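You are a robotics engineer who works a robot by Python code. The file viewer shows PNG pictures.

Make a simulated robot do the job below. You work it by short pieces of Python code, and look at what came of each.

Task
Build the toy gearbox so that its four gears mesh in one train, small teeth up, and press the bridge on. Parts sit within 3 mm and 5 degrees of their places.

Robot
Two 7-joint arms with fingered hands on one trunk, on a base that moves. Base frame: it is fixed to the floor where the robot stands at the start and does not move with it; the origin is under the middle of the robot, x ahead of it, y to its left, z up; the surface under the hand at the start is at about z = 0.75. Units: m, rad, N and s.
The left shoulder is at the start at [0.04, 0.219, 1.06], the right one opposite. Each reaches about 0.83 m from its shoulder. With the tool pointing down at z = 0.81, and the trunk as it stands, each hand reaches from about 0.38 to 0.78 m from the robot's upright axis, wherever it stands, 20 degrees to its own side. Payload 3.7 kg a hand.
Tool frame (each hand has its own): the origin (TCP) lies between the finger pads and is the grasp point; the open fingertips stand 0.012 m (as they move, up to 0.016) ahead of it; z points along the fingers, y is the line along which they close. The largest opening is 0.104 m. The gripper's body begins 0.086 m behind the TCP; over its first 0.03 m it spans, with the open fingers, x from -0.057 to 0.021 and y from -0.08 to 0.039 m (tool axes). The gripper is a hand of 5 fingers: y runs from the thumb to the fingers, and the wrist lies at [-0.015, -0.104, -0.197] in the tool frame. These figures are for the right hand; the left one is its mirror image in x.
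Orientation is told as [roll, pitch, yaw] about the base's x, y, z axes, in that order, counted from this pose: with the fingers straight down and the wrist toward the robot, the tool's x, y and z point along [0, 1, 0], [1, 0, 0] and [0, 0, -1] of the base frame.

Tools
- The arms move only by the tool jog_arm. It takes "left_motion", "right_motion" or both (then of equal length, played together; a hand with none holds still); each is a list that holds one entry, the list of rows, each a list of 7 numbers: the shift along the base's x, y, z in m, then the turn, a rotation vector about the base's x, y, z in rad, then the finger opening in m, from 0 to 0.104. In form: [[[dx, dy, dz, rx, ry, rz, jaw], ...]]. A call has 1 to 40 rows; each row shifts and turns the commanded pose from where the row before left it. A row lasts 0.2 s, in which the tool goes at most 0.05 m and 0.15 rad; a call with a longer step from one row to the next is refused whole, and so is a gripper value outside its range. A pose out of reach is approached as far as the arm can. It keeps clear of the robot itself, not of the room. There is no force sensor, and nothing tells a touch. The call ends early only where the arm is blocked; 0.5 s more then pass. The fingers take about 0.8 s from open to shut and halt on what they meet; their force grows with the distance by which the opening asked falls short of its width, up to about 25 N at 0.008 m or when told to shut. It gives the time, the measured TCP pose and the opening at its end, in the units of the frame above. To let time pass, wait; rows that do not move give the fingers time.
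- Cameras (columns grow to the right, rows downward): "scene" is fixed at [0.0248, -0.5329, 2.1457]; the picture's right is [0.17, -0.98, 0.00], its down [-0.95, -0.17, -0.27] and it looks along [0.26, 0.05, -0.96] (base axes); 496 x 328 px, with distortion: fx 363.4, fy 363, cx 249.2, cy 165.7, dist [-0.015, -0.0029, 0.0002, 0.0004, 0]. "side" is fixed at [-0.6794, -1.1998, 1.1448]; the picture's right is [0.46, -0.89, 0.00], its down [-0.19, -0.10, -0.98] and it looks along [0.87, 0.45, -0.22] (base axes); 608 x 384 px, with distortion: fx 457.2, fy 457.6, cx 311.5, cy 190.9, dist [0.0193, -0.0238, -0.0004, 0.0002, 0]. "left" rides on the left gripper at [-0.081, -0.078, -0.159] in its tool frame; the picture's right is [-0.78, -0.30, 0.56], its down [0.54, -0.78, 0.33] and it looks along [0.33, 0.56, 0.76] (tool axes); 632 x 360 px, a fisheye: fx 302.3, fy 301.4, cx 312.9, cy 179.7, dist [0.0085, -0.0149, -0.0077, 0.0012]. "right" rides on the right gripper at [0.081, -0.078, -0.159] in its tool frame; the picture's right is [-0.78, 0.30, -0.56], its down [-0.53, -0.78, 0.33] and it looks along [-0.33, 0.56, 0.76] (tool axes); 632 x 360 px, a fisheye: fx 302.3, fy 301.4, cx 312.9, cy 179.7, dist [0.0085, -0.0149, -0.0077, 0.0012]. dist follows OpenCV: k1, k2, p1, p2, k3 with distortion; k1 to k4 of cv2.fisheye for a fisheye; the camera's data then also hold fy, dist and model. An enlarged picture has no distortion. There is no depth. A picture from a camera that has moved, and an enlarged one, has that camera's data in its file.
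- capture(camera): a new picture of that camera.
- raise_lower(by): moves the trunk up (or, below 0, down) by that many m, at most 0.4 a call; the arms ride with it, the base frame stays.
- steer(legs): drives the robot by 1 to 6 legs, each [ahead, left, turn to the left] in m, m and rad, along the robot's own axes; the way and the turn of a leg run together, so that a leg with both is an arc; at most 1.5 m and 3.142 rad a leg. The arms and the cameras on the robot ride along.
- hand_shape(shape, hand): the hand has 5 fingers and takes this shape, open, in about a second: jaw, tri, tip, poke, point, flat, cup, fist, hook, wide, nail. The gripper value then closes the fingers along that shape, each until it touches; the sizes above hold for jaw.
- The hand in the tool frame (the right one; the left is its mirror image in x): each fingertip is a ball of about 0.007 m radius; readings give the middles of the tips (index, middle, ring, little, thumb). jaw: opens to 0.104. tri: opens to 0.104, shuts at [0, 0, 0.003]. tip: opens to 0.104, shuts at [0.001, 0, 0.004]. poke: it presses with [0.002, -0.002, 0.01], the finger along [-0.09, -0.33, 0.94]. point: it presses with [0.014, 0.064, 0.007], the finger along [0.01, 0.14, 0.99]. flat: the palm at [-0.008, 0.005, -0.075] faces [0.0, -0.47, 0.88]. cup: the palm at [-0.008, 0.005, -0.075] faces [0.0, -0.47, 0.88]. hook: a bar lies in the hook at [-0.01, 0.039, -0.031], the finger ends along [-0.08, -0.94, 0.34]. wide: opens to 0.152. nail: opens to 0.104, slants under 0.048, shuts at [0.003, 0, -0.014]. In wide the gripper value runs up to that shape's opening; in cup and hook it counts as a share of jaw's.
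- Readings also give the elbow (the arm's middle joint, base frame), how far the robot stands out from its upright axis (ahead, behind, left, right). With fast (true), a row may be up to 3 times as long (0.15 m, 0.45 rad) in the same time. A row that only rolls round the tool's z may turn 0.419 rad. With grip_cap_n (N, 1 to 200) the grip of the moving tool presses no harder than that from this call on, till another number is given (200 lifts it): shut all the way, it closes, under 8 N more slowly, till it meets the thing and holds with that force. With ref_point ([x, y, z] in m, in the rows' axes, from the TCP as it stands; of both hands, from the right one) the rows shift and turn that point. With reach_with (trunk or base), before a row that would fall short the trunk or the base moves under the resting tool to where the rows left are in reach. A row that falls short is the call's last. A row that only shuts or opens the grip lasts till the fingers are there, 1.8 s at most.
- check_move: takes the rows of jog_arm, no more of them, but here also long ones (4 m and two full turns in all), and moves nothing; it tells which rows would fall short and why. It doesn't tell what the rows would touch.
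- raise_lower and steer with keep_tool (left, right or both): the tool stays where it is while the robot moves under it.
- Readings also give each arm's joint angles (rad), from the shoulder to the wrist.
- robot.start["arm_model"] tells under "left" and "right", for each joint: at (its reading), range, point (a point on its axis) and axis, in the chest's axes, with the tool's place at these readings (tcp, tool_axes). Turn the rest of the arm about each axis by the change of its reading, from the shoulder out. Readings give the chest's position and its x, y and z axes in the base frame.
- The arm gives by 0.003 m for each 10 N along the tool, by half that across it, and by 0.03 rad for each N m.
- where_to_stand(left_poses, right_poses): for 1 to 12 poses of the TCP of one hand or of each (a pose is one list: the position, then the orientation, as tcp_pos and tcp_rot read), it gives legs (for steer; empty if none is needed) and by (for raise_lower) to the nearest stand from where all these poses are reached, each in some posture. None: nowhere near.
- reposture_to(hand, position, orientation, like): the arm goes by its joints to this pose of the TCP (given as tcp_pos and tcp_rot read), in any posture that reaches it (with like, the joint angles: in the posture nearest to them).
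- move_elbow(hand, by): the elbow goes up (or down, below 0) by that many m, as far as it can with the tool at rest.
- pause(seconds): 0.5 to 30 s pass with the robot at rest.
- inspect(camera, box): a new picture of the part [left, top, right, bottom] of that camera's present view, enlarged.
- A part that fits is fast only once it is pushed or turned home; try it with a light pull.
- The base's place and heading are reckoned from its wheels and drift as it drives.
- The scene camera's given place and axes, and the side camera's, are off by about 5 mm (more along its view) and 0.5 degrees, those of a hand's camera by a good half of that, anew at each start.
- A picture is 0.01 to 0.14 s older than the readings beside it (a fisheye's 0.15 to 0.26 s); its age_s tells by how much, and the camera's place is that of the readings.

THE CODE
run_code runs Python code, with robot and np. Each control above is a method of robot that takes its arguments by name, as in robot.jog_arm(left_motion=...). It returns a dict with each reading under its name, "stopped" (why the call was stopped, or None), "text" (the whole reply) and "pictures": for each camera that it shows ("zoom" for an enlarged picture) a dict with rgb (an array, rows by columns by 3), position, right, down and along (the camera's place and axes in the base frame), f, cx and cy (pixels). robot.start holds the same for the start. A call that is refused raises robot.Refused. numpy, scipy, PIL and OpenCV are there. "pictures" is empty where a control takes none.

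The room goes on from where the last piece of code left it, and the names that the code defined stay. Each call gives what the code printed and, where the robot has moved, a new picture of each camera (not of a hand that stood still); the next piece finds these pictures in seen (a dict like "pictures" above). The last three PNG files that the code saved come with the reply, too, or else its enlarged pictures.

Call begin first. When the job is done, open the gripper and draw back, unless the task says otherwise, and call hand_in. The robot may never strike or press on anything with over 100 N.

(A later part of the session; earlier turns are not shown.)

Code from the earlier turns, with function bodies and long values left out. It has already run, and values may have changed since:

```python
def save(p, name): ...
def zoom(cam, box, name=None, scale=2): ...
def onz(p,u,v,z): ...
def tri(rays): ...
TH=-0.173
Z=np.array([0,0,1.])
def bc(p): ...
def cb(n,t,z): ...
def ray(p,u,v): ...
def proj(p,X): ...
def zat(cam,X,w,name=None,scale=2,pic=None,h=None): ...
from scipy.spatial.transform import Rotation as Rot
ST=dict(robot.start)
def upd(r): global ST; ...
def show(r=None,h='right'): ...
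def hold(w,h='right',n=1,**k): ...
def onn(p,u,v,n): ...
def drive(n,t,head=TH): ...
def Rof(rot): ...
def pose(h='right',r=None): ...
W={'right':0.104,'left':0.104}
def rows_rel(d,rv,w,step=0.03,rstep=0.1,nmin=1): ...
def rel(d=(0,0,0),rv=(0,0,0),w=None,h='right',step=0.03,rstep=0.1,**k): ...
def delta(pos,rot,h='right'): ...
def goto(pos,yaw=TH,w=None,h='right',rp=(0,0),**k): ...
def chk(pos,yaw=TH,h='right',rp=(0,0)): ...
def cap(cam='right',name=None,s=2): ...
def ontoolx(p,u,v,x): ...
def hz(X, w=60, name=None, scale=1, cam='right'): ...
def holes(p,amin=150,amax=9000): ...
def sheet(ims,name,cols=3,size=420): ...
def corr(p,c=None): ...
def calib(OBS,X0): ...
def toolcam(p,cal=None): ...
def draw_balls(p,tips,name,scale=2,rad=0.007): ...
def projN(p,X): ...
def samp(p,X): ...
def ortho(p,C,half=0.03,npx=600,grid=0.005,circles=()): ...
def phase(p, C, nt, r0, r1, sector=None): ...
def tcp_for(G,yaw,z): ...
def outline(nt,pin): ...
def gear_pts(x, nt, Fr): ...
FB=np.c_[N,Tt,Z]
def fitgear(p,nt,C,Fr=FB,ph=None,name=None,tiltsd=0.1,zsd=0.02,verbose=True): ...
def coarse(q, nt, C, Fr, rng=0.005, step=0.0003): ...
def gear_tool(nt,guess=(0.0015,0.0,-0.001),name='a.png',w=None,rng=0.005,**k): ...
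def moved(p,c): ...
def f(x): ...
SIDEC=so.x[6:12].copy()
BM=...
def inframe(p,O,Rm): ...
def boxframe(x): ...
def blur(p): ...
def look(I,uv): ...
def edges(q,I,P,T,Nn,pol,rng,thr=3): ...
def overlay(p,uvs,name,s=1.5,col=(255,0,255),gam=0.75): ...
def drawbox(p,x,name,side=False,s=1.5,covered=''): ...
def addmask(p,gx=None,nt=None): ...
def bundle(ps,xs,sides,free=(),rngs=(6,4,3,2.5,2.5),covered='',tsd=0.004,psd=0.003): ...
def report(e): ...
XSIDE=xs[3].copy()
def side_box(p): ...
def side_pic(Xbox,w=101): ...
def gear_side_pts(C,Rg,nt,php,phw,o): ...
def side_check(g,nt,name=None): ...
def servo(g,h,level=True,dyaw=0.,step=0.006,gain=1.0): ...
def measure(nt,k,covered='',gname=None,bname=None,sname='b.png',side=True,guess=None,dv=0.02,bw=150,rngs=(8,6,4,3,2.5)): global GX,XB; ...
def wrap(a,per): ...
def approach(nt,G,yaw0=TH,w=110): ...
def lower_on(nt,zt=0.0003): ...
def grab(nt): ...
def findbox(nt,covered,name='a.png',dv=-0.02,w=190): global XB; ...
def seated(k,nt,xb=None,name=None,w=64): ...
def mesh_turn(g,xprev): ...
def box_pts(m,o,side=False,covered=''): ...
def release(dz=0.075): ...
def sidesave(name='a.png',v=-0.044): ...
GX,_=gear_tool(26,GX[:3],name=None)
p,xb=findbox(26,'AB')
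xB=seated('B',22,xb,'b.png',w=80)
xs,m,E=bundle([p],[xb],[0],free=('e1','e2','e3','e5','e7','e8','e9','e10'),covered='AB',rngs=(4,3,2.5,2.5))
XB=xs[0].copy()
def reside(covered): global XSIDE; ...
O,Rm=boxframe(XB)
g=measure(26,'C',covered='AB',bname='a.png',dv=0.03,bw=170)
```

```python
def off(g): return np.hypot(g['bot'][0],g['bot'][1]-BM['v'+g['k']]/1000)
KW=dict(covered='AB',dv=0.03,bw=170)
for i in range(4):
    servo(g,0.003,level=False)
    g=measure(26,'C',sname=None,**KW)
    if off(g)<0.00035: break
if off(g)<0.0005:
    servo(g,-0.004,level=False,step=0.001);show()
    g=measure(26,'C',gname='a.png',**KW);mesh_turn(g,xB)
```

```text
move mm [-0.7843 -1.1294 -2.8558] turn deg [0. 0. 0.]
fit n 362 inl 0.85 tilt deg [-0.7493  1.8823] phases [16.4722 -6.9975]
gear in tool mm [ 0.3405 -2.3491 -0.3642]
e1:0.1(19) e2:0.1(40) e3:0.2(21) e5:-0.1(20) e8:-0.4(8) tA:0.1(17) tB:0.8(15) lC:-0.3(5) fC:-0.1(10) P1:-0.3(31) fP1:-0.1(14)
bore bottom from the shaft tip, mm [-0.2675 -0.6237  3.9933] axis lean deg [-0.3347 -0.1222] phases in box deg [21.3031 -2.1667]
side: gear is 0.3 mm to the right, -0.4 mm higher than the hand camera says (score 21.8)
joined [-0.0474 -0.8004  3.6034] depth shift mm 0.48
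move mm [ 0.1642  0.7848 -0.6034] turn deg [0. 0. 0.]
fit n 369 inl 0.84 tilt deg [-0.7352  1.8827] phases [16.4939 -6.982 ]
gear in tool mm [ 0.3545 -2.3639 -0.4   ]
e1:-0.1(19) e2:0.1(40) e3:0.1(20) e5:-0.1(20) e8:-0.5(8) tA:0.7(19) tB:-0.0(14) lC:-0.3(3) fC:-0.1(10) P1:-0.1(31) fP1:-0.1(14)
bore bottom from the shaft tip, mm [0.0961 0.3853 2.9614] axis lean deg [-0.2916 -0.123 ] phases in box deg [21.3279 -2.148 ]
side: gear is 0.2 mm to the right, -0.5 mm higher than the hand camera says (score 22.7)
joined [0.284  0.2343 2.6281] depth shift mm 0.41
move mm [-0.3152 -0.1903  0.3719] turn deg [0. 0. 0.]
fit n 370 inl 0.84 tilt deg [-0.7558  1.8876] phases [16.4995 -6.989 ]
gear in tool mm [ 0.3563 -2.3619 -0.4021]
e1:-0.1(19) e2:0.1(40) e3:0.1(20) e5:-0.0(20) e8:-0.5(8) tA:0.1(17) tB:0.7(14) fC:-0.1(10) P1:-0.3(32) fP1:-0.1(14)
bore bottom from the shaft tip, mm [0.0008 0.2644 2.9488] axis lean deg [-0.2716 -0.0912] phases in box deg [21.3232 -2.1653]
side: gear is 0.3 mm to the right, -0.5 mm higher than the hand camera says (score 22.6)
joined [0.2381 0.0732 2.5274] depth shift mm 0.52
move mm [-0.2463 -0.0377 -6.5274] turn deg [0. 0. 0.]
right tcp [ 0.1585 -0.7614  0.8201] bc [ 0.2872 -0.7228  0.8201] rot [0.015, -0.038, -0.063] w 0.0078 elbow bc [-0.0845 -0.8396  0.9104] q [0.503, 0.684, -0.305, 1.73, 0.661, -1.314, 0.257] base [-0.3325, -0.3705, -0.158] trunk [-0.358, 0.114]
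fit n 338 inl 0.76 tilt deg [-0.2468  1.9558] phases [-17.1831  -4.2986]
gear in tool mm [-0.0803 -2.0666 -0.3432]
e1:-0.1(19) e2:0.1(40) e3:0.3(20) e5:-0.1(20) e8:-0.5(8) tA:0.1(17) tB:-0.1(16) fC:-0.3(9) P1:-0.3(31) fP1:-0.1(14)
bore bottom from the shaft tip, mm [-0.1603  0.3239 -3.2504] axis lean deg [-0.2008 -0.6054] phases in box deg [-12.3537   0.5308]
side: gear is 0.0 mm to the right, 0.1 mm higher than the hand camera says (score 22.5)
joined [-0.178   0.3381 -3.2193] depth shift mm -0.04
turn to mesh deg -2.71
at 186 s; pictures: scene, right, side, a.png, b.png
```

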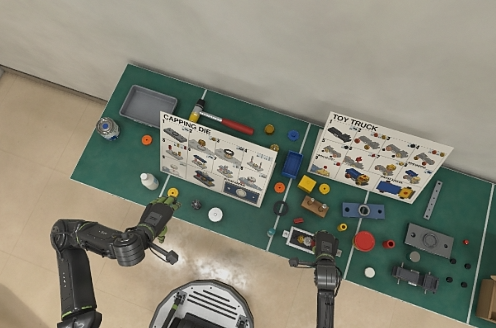

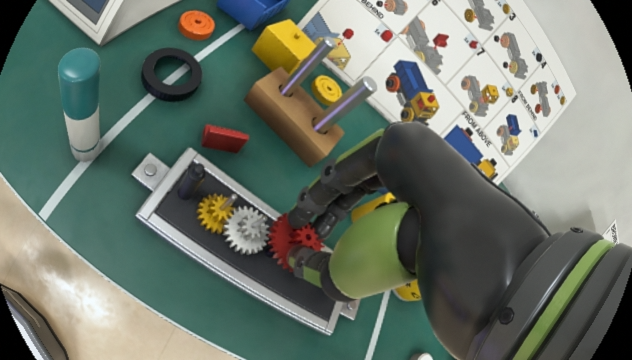

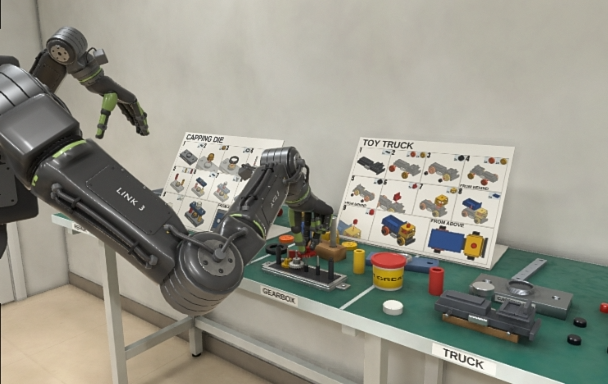

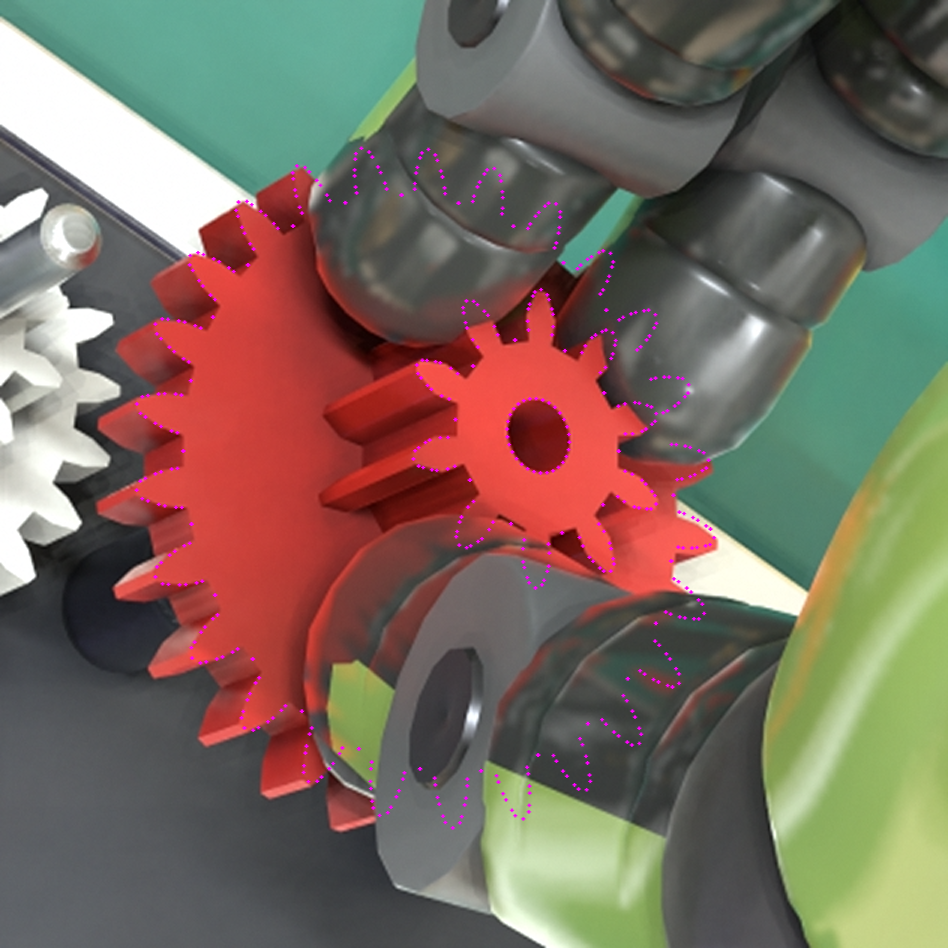

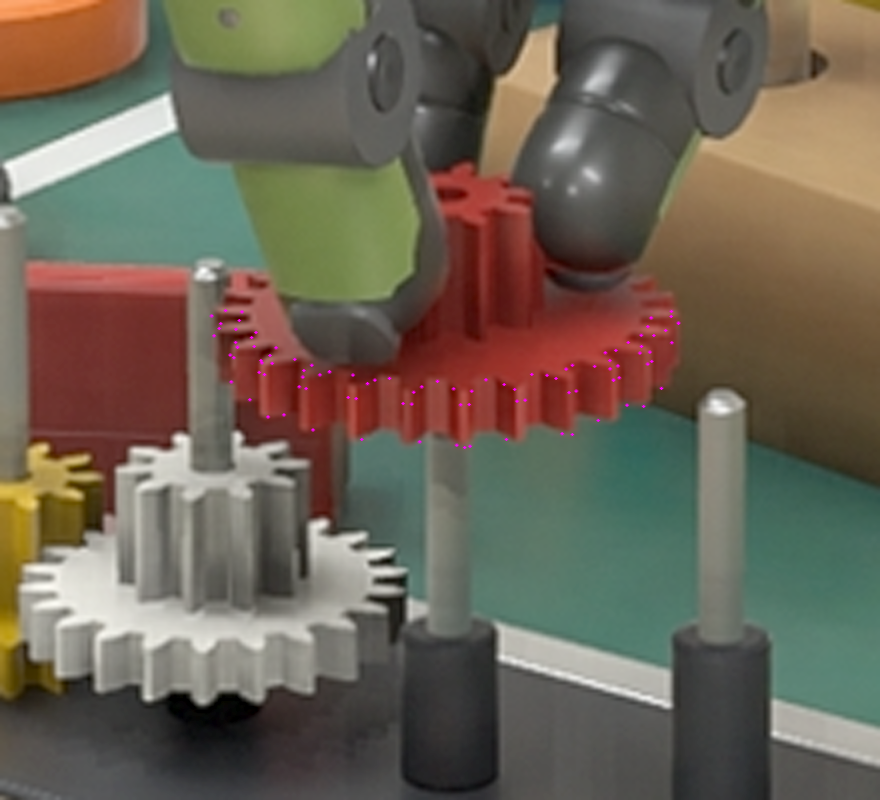

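```python
def spin(g,a):
    O,Rm=boxframe(XB);arm=g['C']-g['tb'];d=-(Rot.from_rotvec(Z*a).apply(arm)-arm);rel(Rm@d,Z*a,rstep=0.02);hold(W['right'])
r=rel([0,0,-0.013],step=0.0015);r=hold(0.0)
g=measure(26,'C',sname=None,**KW);a=mesh_turn(g,xB)
for i in range(2):
    if abs(a)>np.radians(1.0):
        spin(g,a);g=measure(26,'C',sname=None,**KW);a=mesh_turn(g,xB)
show();sidesave('b.png');gear_tool(26,GX[:3]);
```

```text
fit n 355 inl 0.87 tilt deg [-0.6631  2.2629] phases [17.0299 -6.4497]
gear in tool mm [ 0.2236 -2.2625 -0.3881]
e1:0.1(17) e2:0.2(38) e3:0.1(20) e5:-0.5(18) e8:-0.5(4) tA:1.3(18) tB:1.3(18) P1:-0.3(30) fP1:0.1(14)
bore bottom from the shaft tip, mm [ -0.2144  -0.0192 -15.2218] axis lean deg [ 0.1352 -0.2089] phases in box deg [21.9056 -1.574 ]
side: gear is 0.3 mm to the right, -0.4 mm higher than the hand camera says (score 25.8)
joined [  0.0055  -0.1958 -15.6121] depth shift mm 0.48
turn to mesh deg -0.60
right tcp [ 0.1579 -0.7619  0.8082] bc [ 0.2867 -0.7233  0.8082] rot [0.015, -0.038, -0.063] w 0.0069 elbow bc [-0.0903 -0.8391  0.9045] q [0.485, 0.677, -0.309, 1.712, 0.651, -1.283, 0.25] base [-0.3325, -0.3705, -0.158] trunk [-0.358, 0.114]
fit n 359 inl 0.87 tilt deg [-0.666   2.2618] phases [-18.9708  -6.455 ]
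gear in tool mm [ 0.2269 -2.2649 -0.3912]
at 188 s; pictures: scene, right, side, b.png, a.png
```

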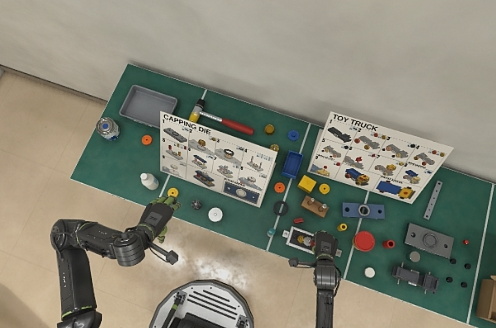

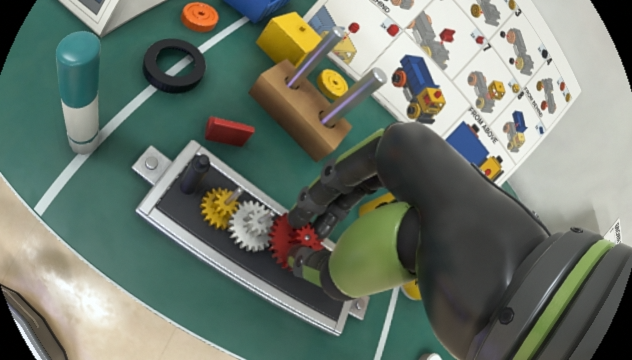

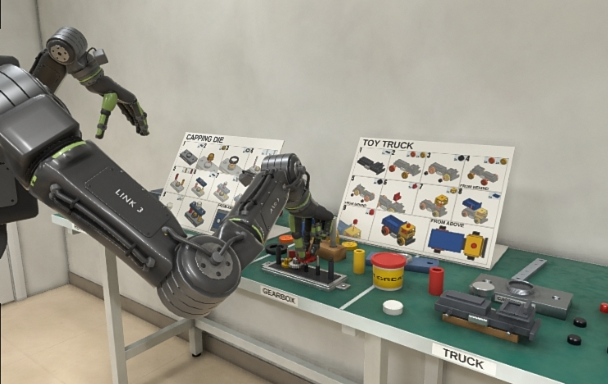

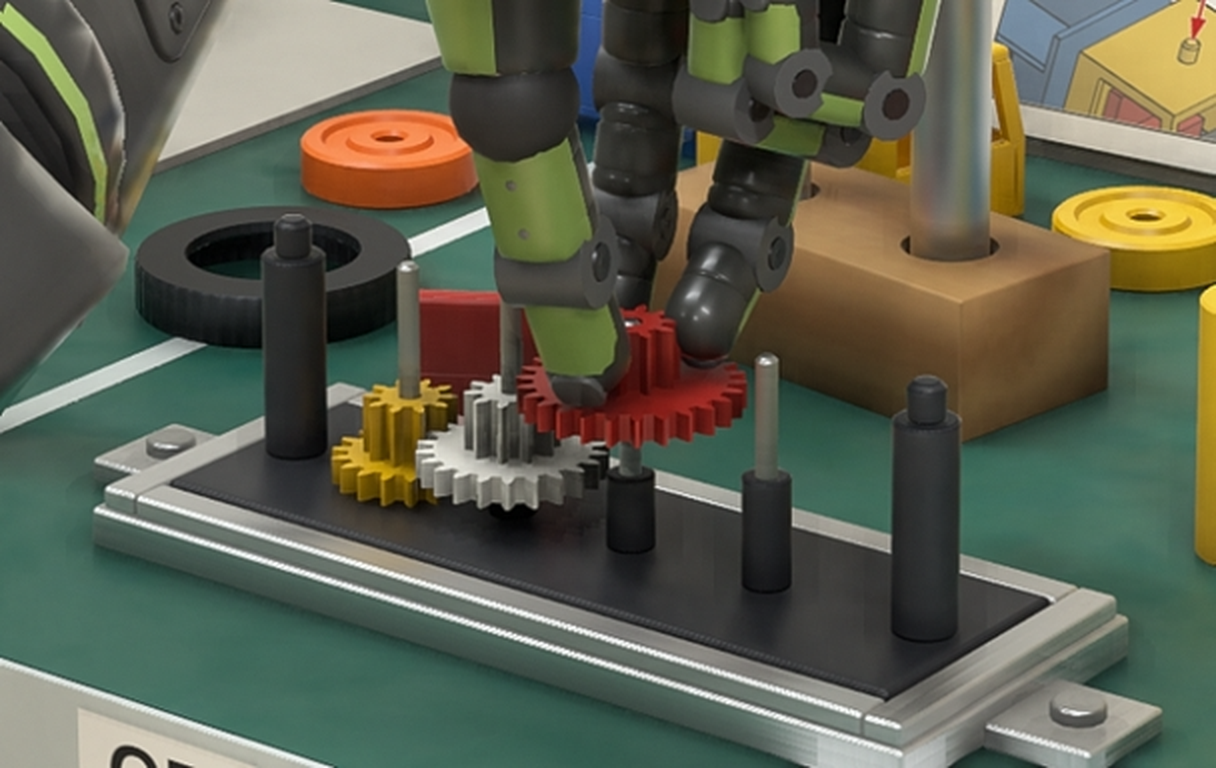

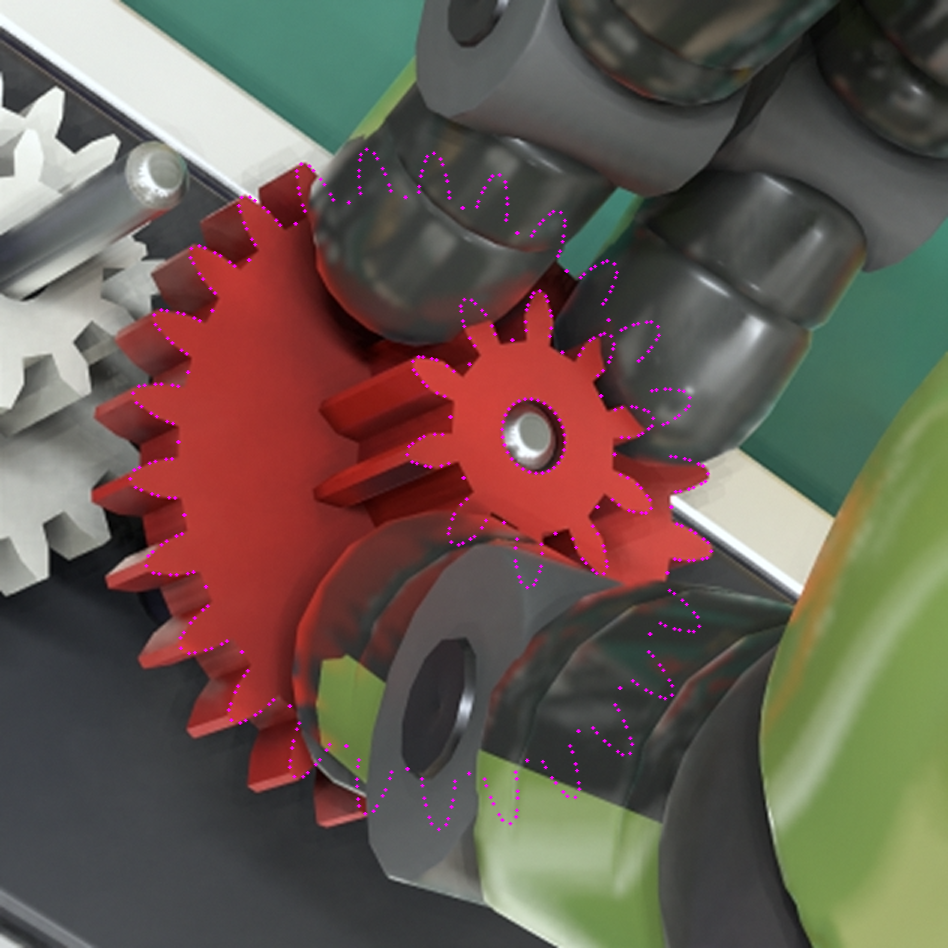

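```python
r=rel([0,0,-0.0065],step=0.0008);r=hold(0.0)
g=measure(26,'C',sname=None,**KW);mesh_turn(g,xB)
if g['bot'][2]<-0.021:
    r=rel([0,0,-0.0275-g['bot'][2]],step=0.001);r=hold(0.0);show()
    g=measure(26,'C',gname='a.png',**KW);mesh_turn(g,xB)
```

```text
fit n 338 inl 0.88 tilt deg [-0.6839  2.3067] phases [-19.1196  -6.605 ]
gear in tool mm [ 0.2174 -2.2778 -0.4894]
e1:0.1(16) e2:0.3(36) e3:0.0(20) e5:0.0(18) e8:-0.1(4) tA:0.5(15) tB:0.6(12) P1:-0.2(29) fP1:0.4(14)
bore bottom from the shaft tip, mm [ -0.7156   0.173  -19.8822] axis lean deg [ 0.3203 -0.1283] phases in box deg [-14.1878  -1.6731]
side: gear is 0.4 mm to the right, -1.1 mm higher than the hand camera says (score 25.5)
joined [ -0.3232  -0.1437 -20.5814] depth shift mm 0.86
turn to mesh deg -0.51
at 190 s; pictures: scene, right, side, 363_zoom.png, 364_zoom.png, 365_zoom.png
```

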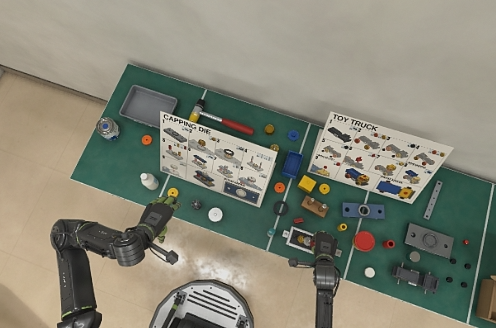

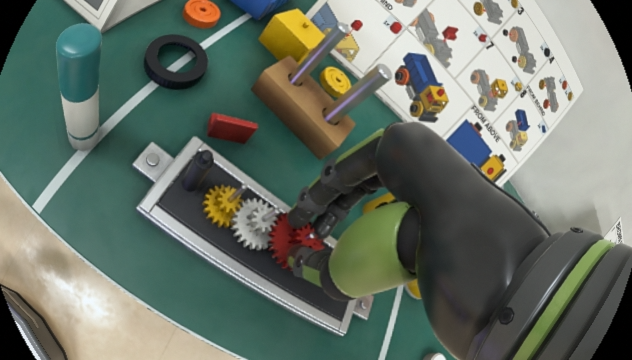

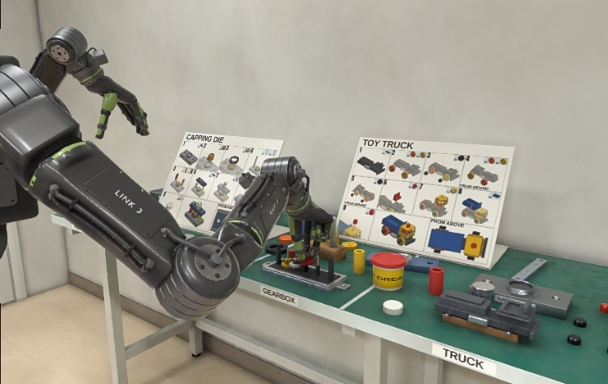

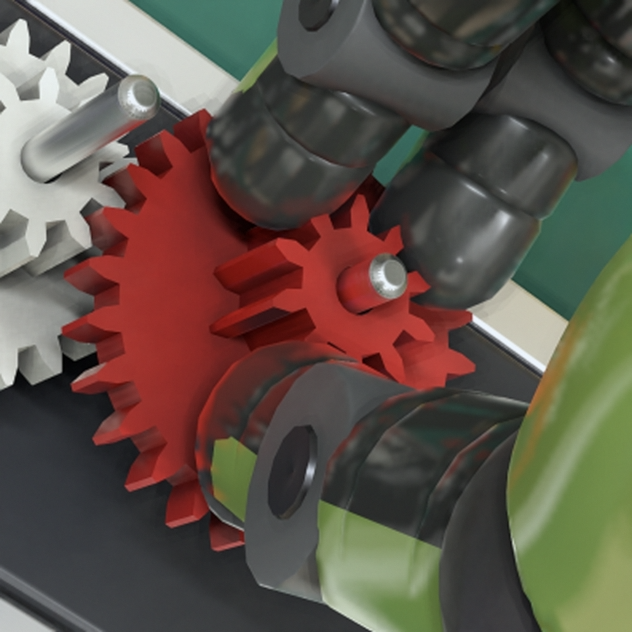

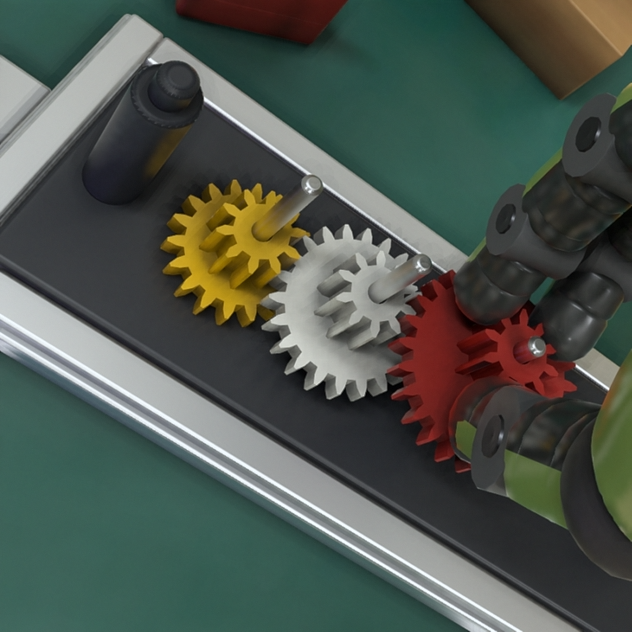

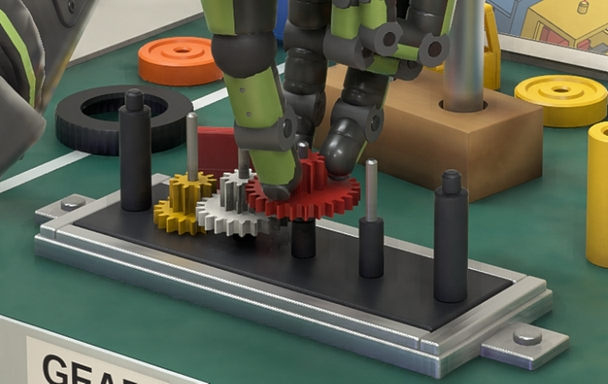

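```python
show()
r=rel([0,0,-0.0025],step=0.0008);r=hold(0.0);show()
g=measure(26,'C',**KW);mesh_turn(g,xB)
```

```text
right tcp [ 0.158  -0.7621  0.8024] bc [ 0.2868 -0.7235  0.8024] rot [0.015, -0.038, -0.063] w 0.0069 elbow bc [-0.0856 -0.8373  0.9046] q [0.475, 0.675, -0.311, 1.707, 0.646, -1.269, 0.248] base [-0.3325, -0.3705, -0.158] trunk [-0.358, 0.114]
right tcp [ 0.1582 -0.7626  0.8002] bc [ 0.2871 -0.724   0.8002] rot [0.015, -0.038, -0.063] w 0.0069 elbow bc [-0.09   -0.836   0.9074] q [0.471, 0.674, -0.312, 1.702, 0.642, -1.262, 0.246] base [-0.3325, -0.3705, -0.158] trunk [-0.358, 0.114]
fit n 338 inl 0.86 tilt deg [-0.647   2.3644] phases [-19.2018  -6.7304]
gear in tool mm [ 0.2272 -2.282  -0.514 ]
e1:0.3(15) e2:0.2(37) e3:0.1(20) e5:-1.0(18) e8:-0.4(4) tA:0.5(17) tB:1.1(11) P1:-0.3(29) fP1:0.4(14)
bore bottom from the shaft tip, mm [ -0.638    0.2646 -23.1225] axis lean deg [ 0.3554 -0.0905] phases in box deg [-14.3498  -1.8784]
side: gear is 0.4 mm to the right, -1.0 mm higher than the hand camera says (score 25.0)
joined [ -0.2639  -0.0388 -23.7888] depth shift mm 0.82
turn to mesh deg -0.30
at 192 s; pictures: scene, side, b.png
```

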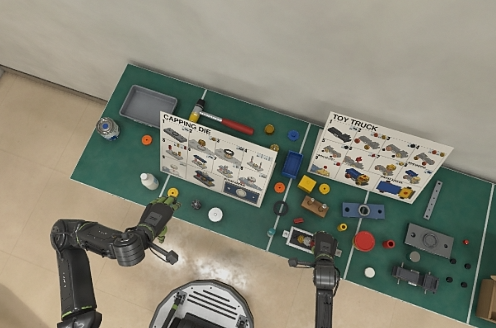

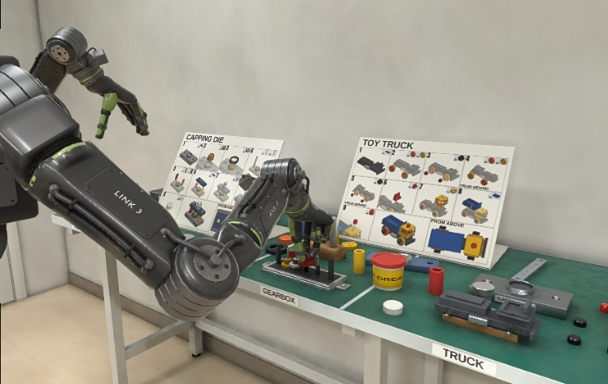

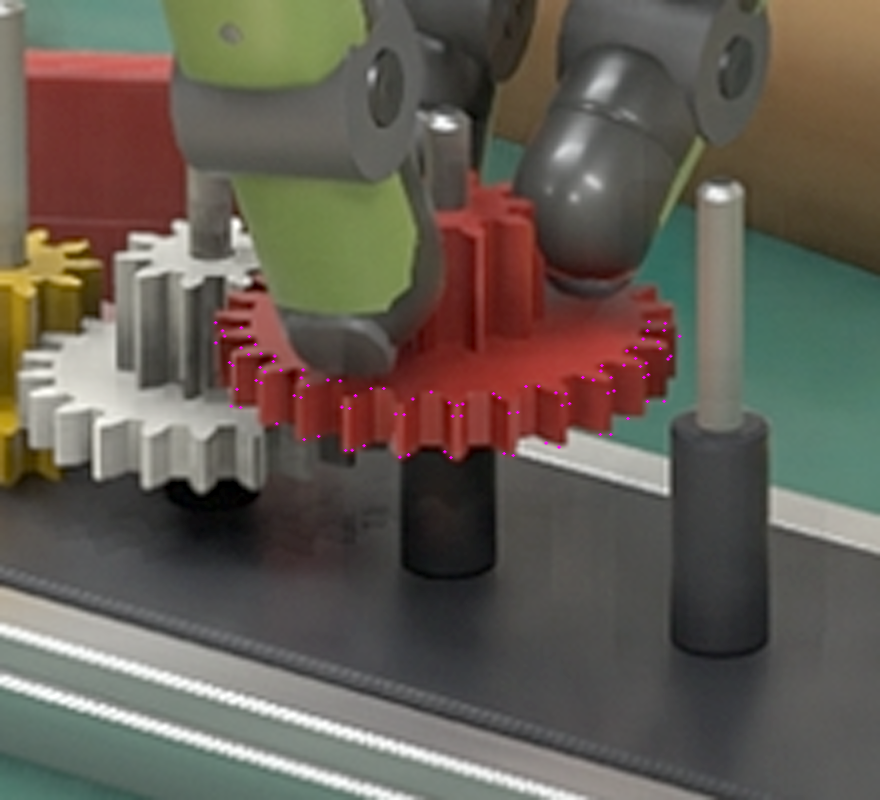

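```python
r=rel([0,0,-0.004],step=0.001);r=hold(0.0)
g=measure(26,'C',sname=None,**KW)
release()
O,Rm=boxframe(XB);r=goto(O+Rm@np.array([0.03,-0.085,0.06]),XB[3],step=0.02);r=hold(0.024)
sidesave()
p,xb=findbox(None,'ABC',name=None)
xA=seated('A',18,xb);xB=seated('B',22,xb,w=80);xC=seated('C',26,xb,'b.png',w=100)
```

```text
fit n 332 inl 0.86 tilt deg [-0.6439  2.3693] phases [16.6942 -6.8005]
gear in tool mm [ 0.1999 -2.2595 -0.5406]
e1:0.3(17) e2:0.1(35) e3:-0.1(19) e5:0.1(16) tA:0.8(15) tB:1.2(8) P1:-0.2(30) fP1:0.1(14)
bore bottom from the shaft tip, mm [ -0.4299   0.3689 -27.4589] axis lean deg [ 0.2862 -0.1717] phases in box deg [21.5723 -1.9224]
side: gear is 0.5 mm to the right, -0.9 mm higher than the hand camera says (score 24.5)
joined [ -0.0226   0.0407 -28.182 ] depth shift mm 0.89
right tcp [ 0.1574 -0.7606  0.8711] bc [ 0.286  -0.7222  0.8711] rot [0.015, -0.038, -0.063] w 0.0219 elbow bc [-0.0684 -0.8441  0.9291] q [0.6, 0.702, -0.291, 1.773, 0.71, -1.44, 0.274] base [-0.3325, -0.3705, -0.158] trunk [-0.358, 0.114]
e1:0.3(37) e2:0.1(40) e3:-0.3(35) e5:-0.5(17) e10:0.1(5) e7:0.9(12) e8:0.7(8) e9:0.1(8) tA:2.1(11) tB:1.9(15) tC:0.3(23) sD:0.1(19) tD:-0.1(24) lD:0.1(12) fD:-0.1(10) P1:-0.3(30) fP1:0.1(13) P2:0.0(6) fP2:-0.1(14)
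box [ 0.1633 -0.7115  0.809  -0.1463  0.      0.    ] [ 0.2833 -0.6727  0.809 ]
fit n 381 inl 0.90 tilt deg [0.0057 0.0872] phases [16.925 -1.102]
A top centre in box mm [  0.4641  -0.1329 -28.2647]
fit n 422 inl 0.93 tilt deg [0.0786 0.0107] phases [-12.7308   2.0105]
B top centre in box mm [  0.2352 -24.668  -21.3307]
fit n 551 inl 0.95 tilt deg [ 0.0842 -0.0422] phases [-12.6165  -0.1285]
C top centre in box mm [  0.2912 -51.8146 -14.3264]
at 199 s; pictures: scene, right, side, a.png, b.png
```

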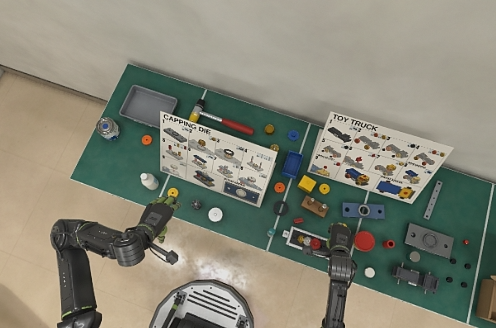

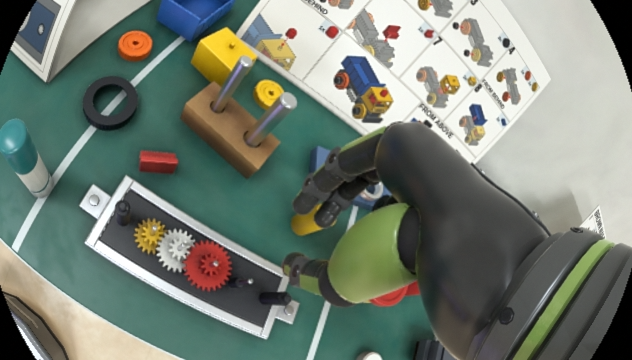

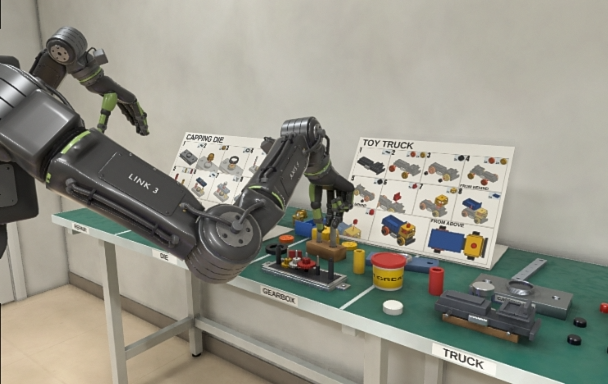

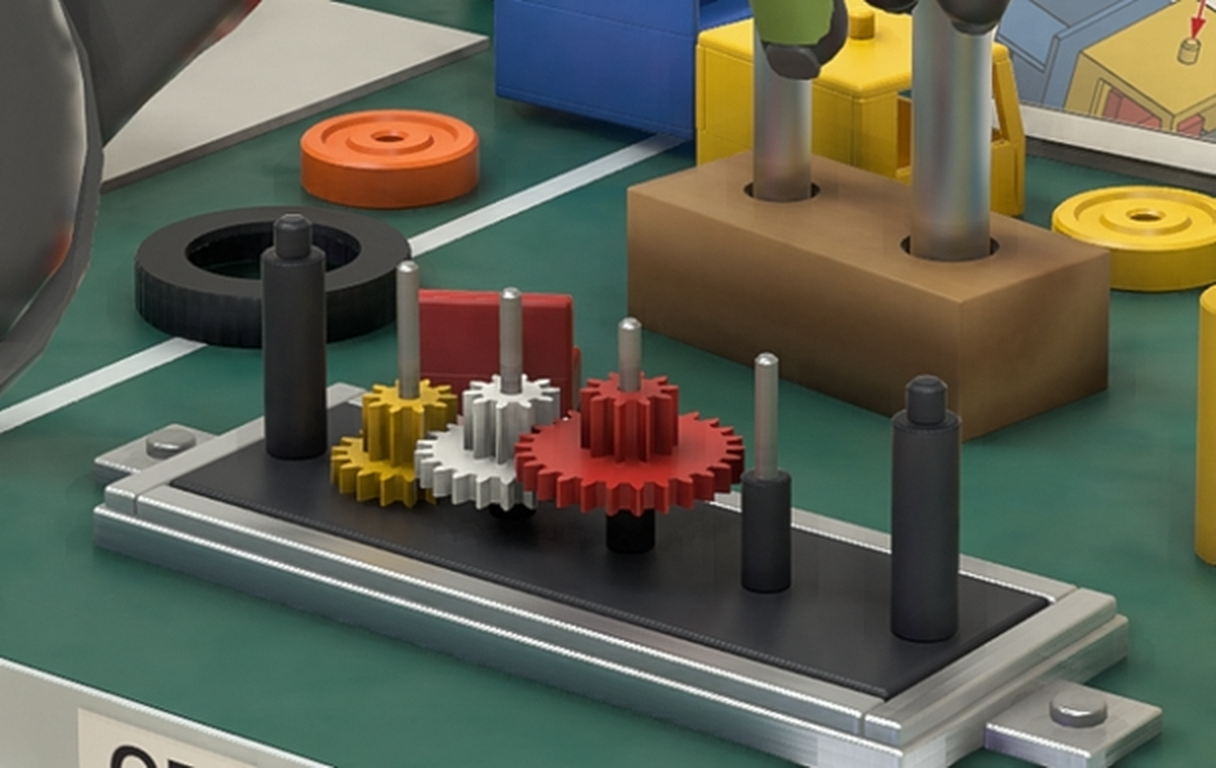

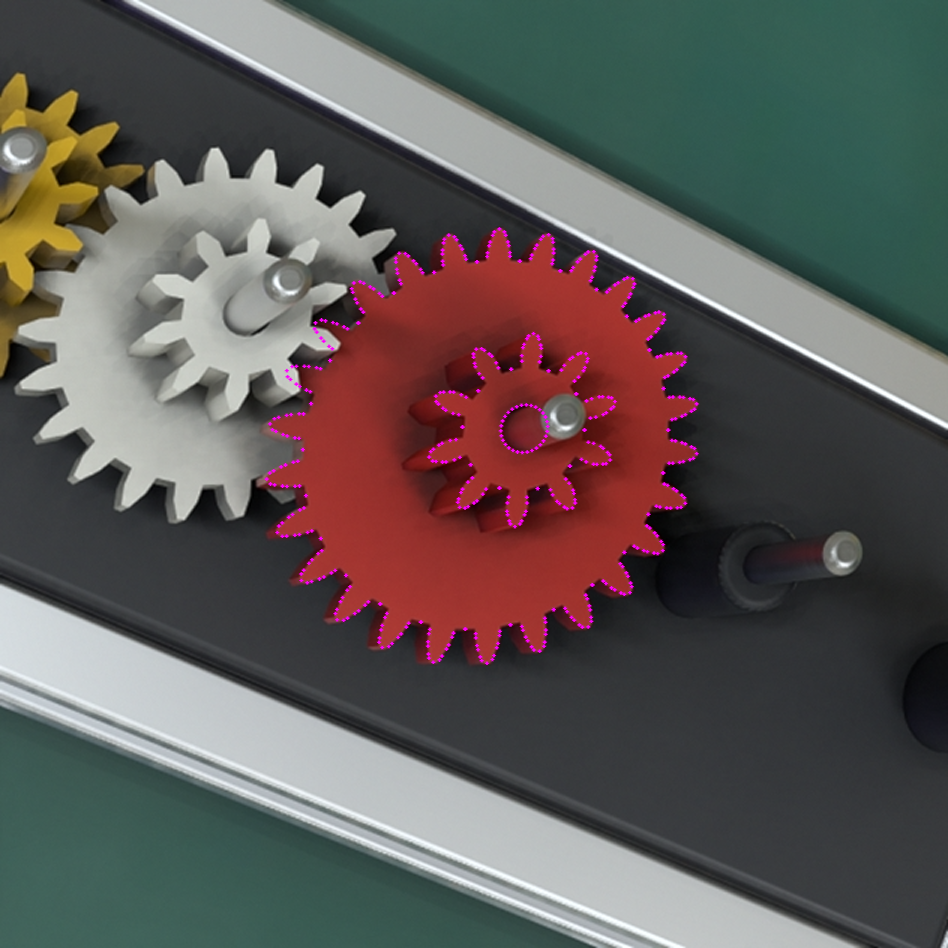

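```python
r=goto(cb(0.29,-0.70,0.95),TH,w=0.032,step=0.02)
show(h='left')
lp,_=pose('left');chk(lp+np.array([0,0.03,0.10]),ST['left_tcp_rot'][2],h='left')
chk(cb(0.30,-0.63,1.07),TH+0.2)
```

```text
left tcp [ 0.1126 -0.2771  1.0454] bc [ 0.1586 -0.2536  1.0454] rot [0.0, 0.003, -0.164] w 0.1036 elbow bc [ 0.0159 -0.0051  1.0729] q [1.318, 0.721, -0.775, 2.22, 1.093, -2.007, 1.126] base [-0.3325, -0.3705, -0.158] trunk [-0.358, 0.114]
every row is in reach
left fingertips at the last pose, as now bent (base frame): [[0.168, -0.264, 1.144], [0.172, -0.247, 1.143], [0.176, -0.231, 1.147], [0.175, -0.215, 1.166], [0.054, -0.239, 1.144]]
every row is in reach
right fingertips at the last pose, as now bent (base frame): [[0.211, -0.664, 1.066], [0.212, -0.682, 1.067], [0.182, -0.699, 1.125], [0.181, -0.711, 1.132], [0.164, -0.674, 1.067]]
at 201 s; pictures: scene, right, side
```

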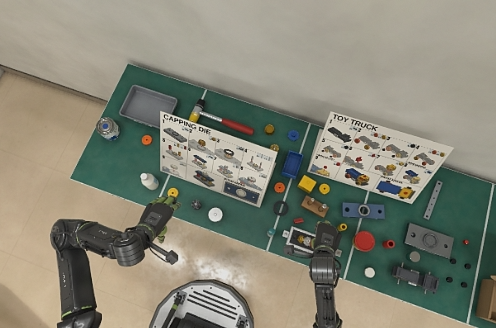

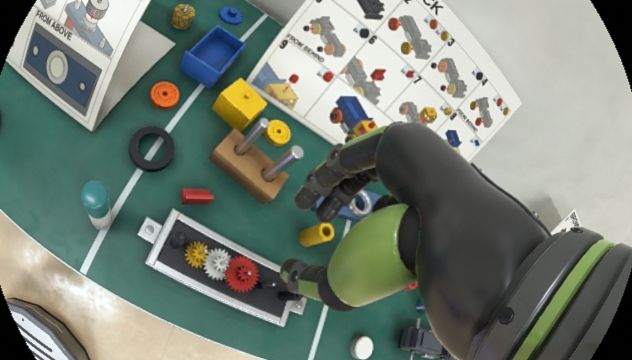

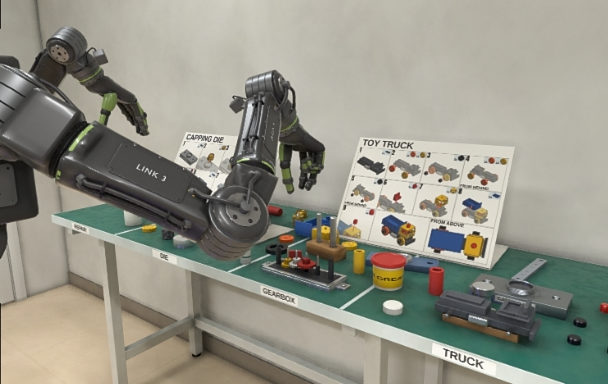

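```python
r=rel([0,0.03,0.10],h='left',step=0.02);show(h='left')
r=goto(cb(0.31,-0.62,1.07),TH+0.2,step=0.025);show()
drive(-0.27,-0.345);drive(-0.03,-0.345);show();show(h='left')
p=cap('right','a.png')
```

```text
left tcp [ 0.1112 -0.2487  1.1466] bc [ 0.1524 -0.2258  1.1466] rot [0.0, 0.003, -0.166] w 0.1036 elbow bc [-0.0186  0.0222  1.1837] q [1.806, 0.864, -1.019, 2.047, 1.436, -1.894, 1.087] base [-0.3325, -0.3705, -0.158] trunk [-0.358, 0.114]
right tcp [ 0.2014 -0.6654  1.0687] bc [ 0.3129 -0.6208  1.0687] rot [0.002, -0.004, 0.032] w 0.0285 elbow bc [ 0.0546 -0.7859  1.0563] q [1.276, 0.497, -0.548, 1.585, 0.843, -1.831, 0.387] base [-0.3325, -0.3705, -0.158] trunk [-0.358, 0.114]
base bc [-0.2719 -0.3457  0.    ] -0.182
base bc [-0.028 -0.349  0.   ] -0.184
right tcp [ 0.445  -0.6359  1.0695] bc [ 0.5478 -0.5498  1.0695] rot [0.002, -0.005, 0.015] w 0.0285 elbow bc [ 0.2875 -0.7096  1.053 ] q [1.276, 0.497, -0.548, 1.587, 0.843, -1.831, 0.387] base [-0.0877, -0.339, -0.184] trunk [-0.358, 0.113]
left tcp [ 0.3625 -0.2203  1.1468] bc [ 0.395  -0.1546  1.1468] rot [-0.001, 0.001, -0.181] w 0.1036 elbow bc [0.2273 0.1009 1.1869] q [1.813, 0.862, -1.016, 2.042, 1.442, -1.899, 1.086] base [-0.0877, -0.339, -0.184] trunk [-0.358, 0.113]
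at 210 s; pictures: scene, right, left, side, a.png
```

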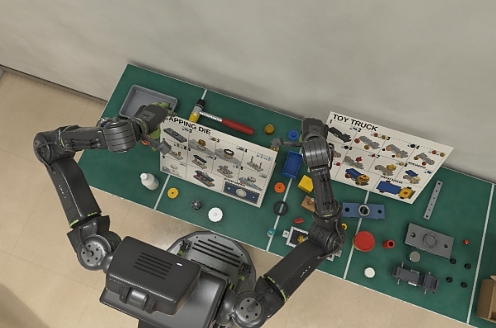

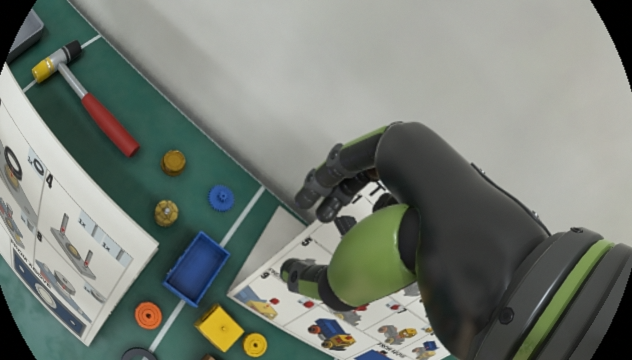

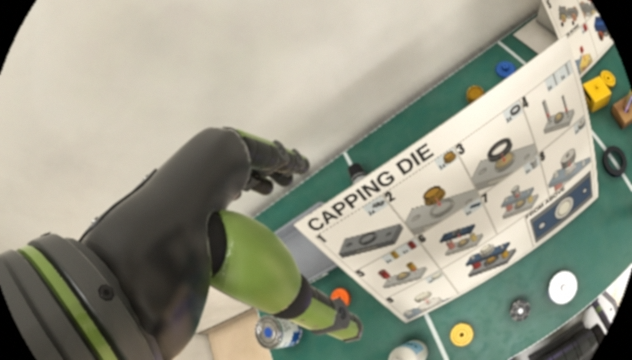

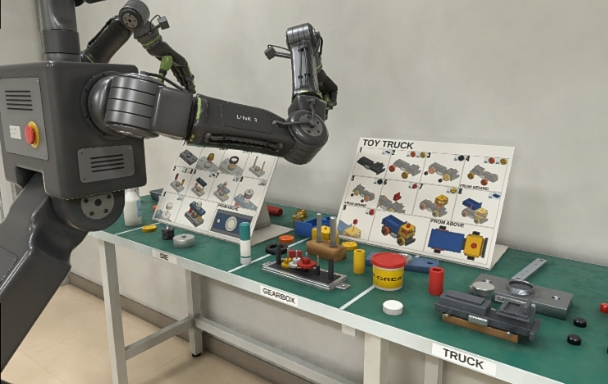

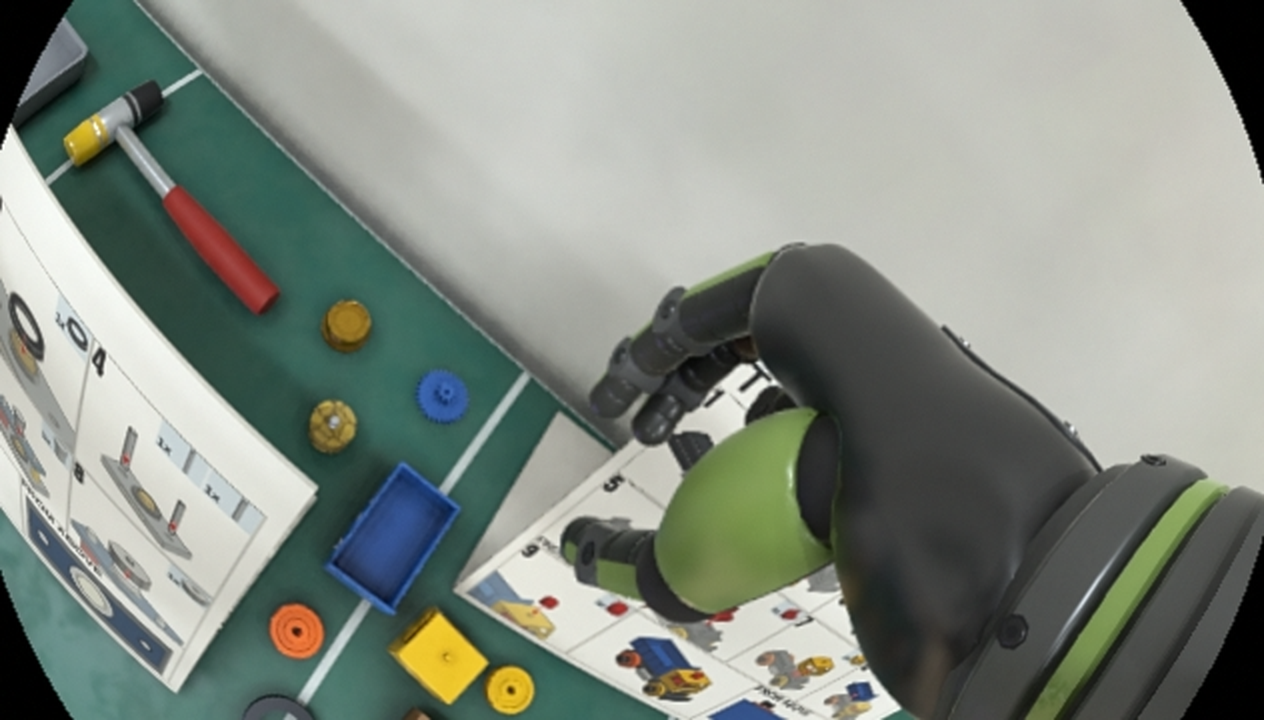

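```python
for n,(u,v),z in [('dieTR',(317,489),1.012),('dieBR',(177,691),0.752),('truckBL',(455,592),0.752),('truckfoot',(558,412),0.752),('bed1',(402,463),0.785),('bed2',(460,510),0.785),('blue',(444,393),0.767),('back',(527,373),0.752),('brass',(333,423),0.785)]:
    print(n,bc(onz(p,u/2,v/2,z)))
G=onz(p,444/2,393/2,0.767)
pz=hz(G,44,'a.png');C=coarse(pz,30,G,FB,0.004);x=fitgear(pz,30,C,zsd=0.0005,name='a.png');G=x[:3];print(bc(G))
for k in (-1,0,1): print(np.degrees(x[5]+np.pi/10+k*np.pi/5))
```

```text
dieTR [ 0.493  -0.4818  1.012 ]
dieBR [ 0.3405 -0.4834  0.752 ]
truckBL [ 0.544  -0.6127  0.752 ]
truckfoot [ 0.7359 -0.5982  0.752 ]
bed1 [ 0.5911 -0.514   0.785 ]
bed2 [ 0.5921 -0.5711  0.785 ]
blue [ 0.6668 -0.5055  0.767 ]
back [ 0.745  -0.5526  0.752 ]
brass [ 0.5786 -0.4553  0.785 ]
fit n 630 inl 0.99 tilt deg [0.007 0.09 ] phases [11.1532  5.1577]
[ 0.6691 -0.5072  0.7674]
-6.8468253235038565
29.153174676496143
65.15317467649615
at 210 s; pictures: a.png
```

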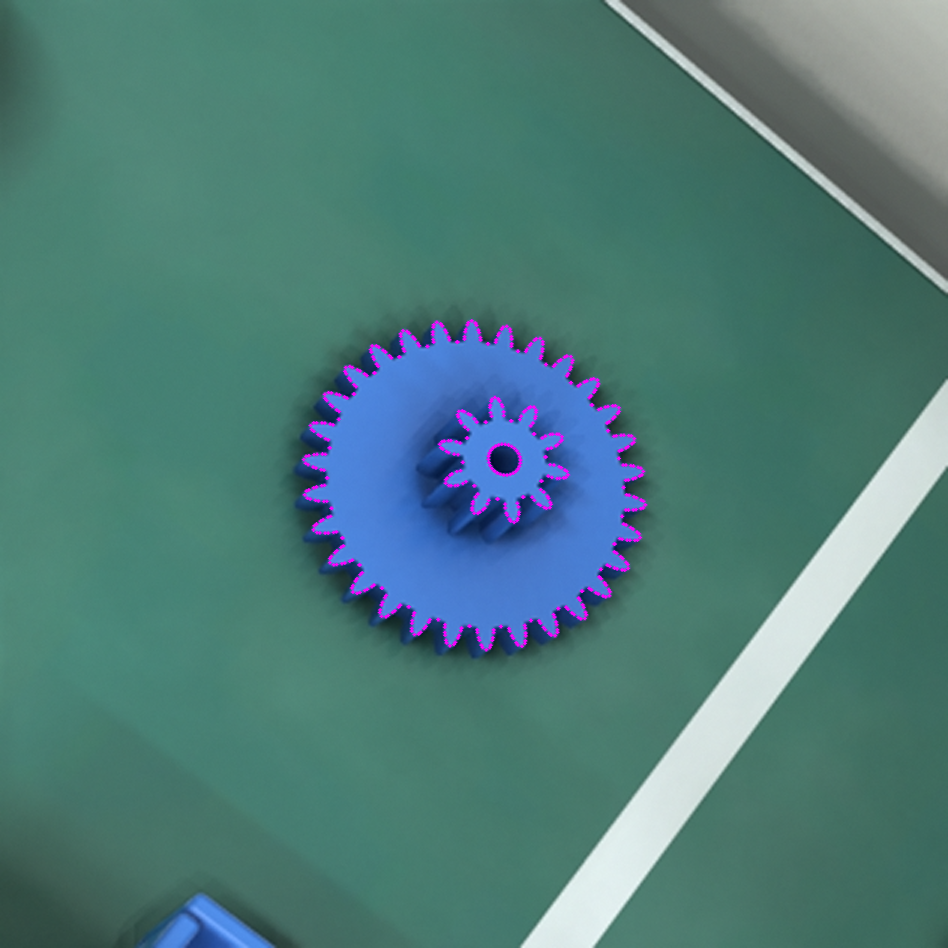

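```python
YAW=TH+np.radians(14)
t=G-Rof([0,0,YAW])@np.array([0.0012,0,0])
chk([t[0],t[1],0.767],YAW)
r=goto([t[0],t[1],1.06],YAW,step=0.02);show()
r=goto([t[0],t[1],0.90],YAW,step=0.015);r=hold(0.032);show()
tp,tR=pose();wr=tp+tR@np.array([-0.015,-0.104,-0.197]);print('wrist',bc(wr))
zs1=zat('scene',cb(0.54,-0.54,1.03),110,'a.png');zd1=zat('side',cb(0.55,-0.54,1.0),170,'b.png')
```

```text
every row is in reach
right fingertips at the last pose, as now bent (base frame): [[0.594, -0.606, 0.763], [0.595, -0.624, 0.764], [0.566, -0.642, 0.823], [0.566, -0.654, 0.83], [0.547, -0.618, 0.765]]
right tcp [ 0.5707 -0.6153  1.0597] bc [ 0.6681 -0.5079  1.0597] rot [-0.006, 0.0, 0.073] w 0.0285 elbow bc [ 0.3239 -0.6252  1.1126] q [1.496, 0.213, -0.649, 0.845, 0.747, -1.494, 0.091] base [-0.0877, -0.339, -0.184] trunk [-0.358, 0.113]
right tcp [ 0.5735 -0.6191  0.9002] bc [ 0.6715 -0.5111  0.9002] rot [0.004, 0.001, 0.072] w 0.0285 elbow bc [ 0.3052 -0.638   1.015 ] q [1.173, 0.26, -0.66, 0.965, 0.682, -1.271, 0.115] base [-0.0877, -0.339, -0.184] trunk [-0.358, 0.113]
wrist [ 0.5746 -0.5516  1.0972]
at 215 s; pictures: scene, right, side, a.png, b.png
```

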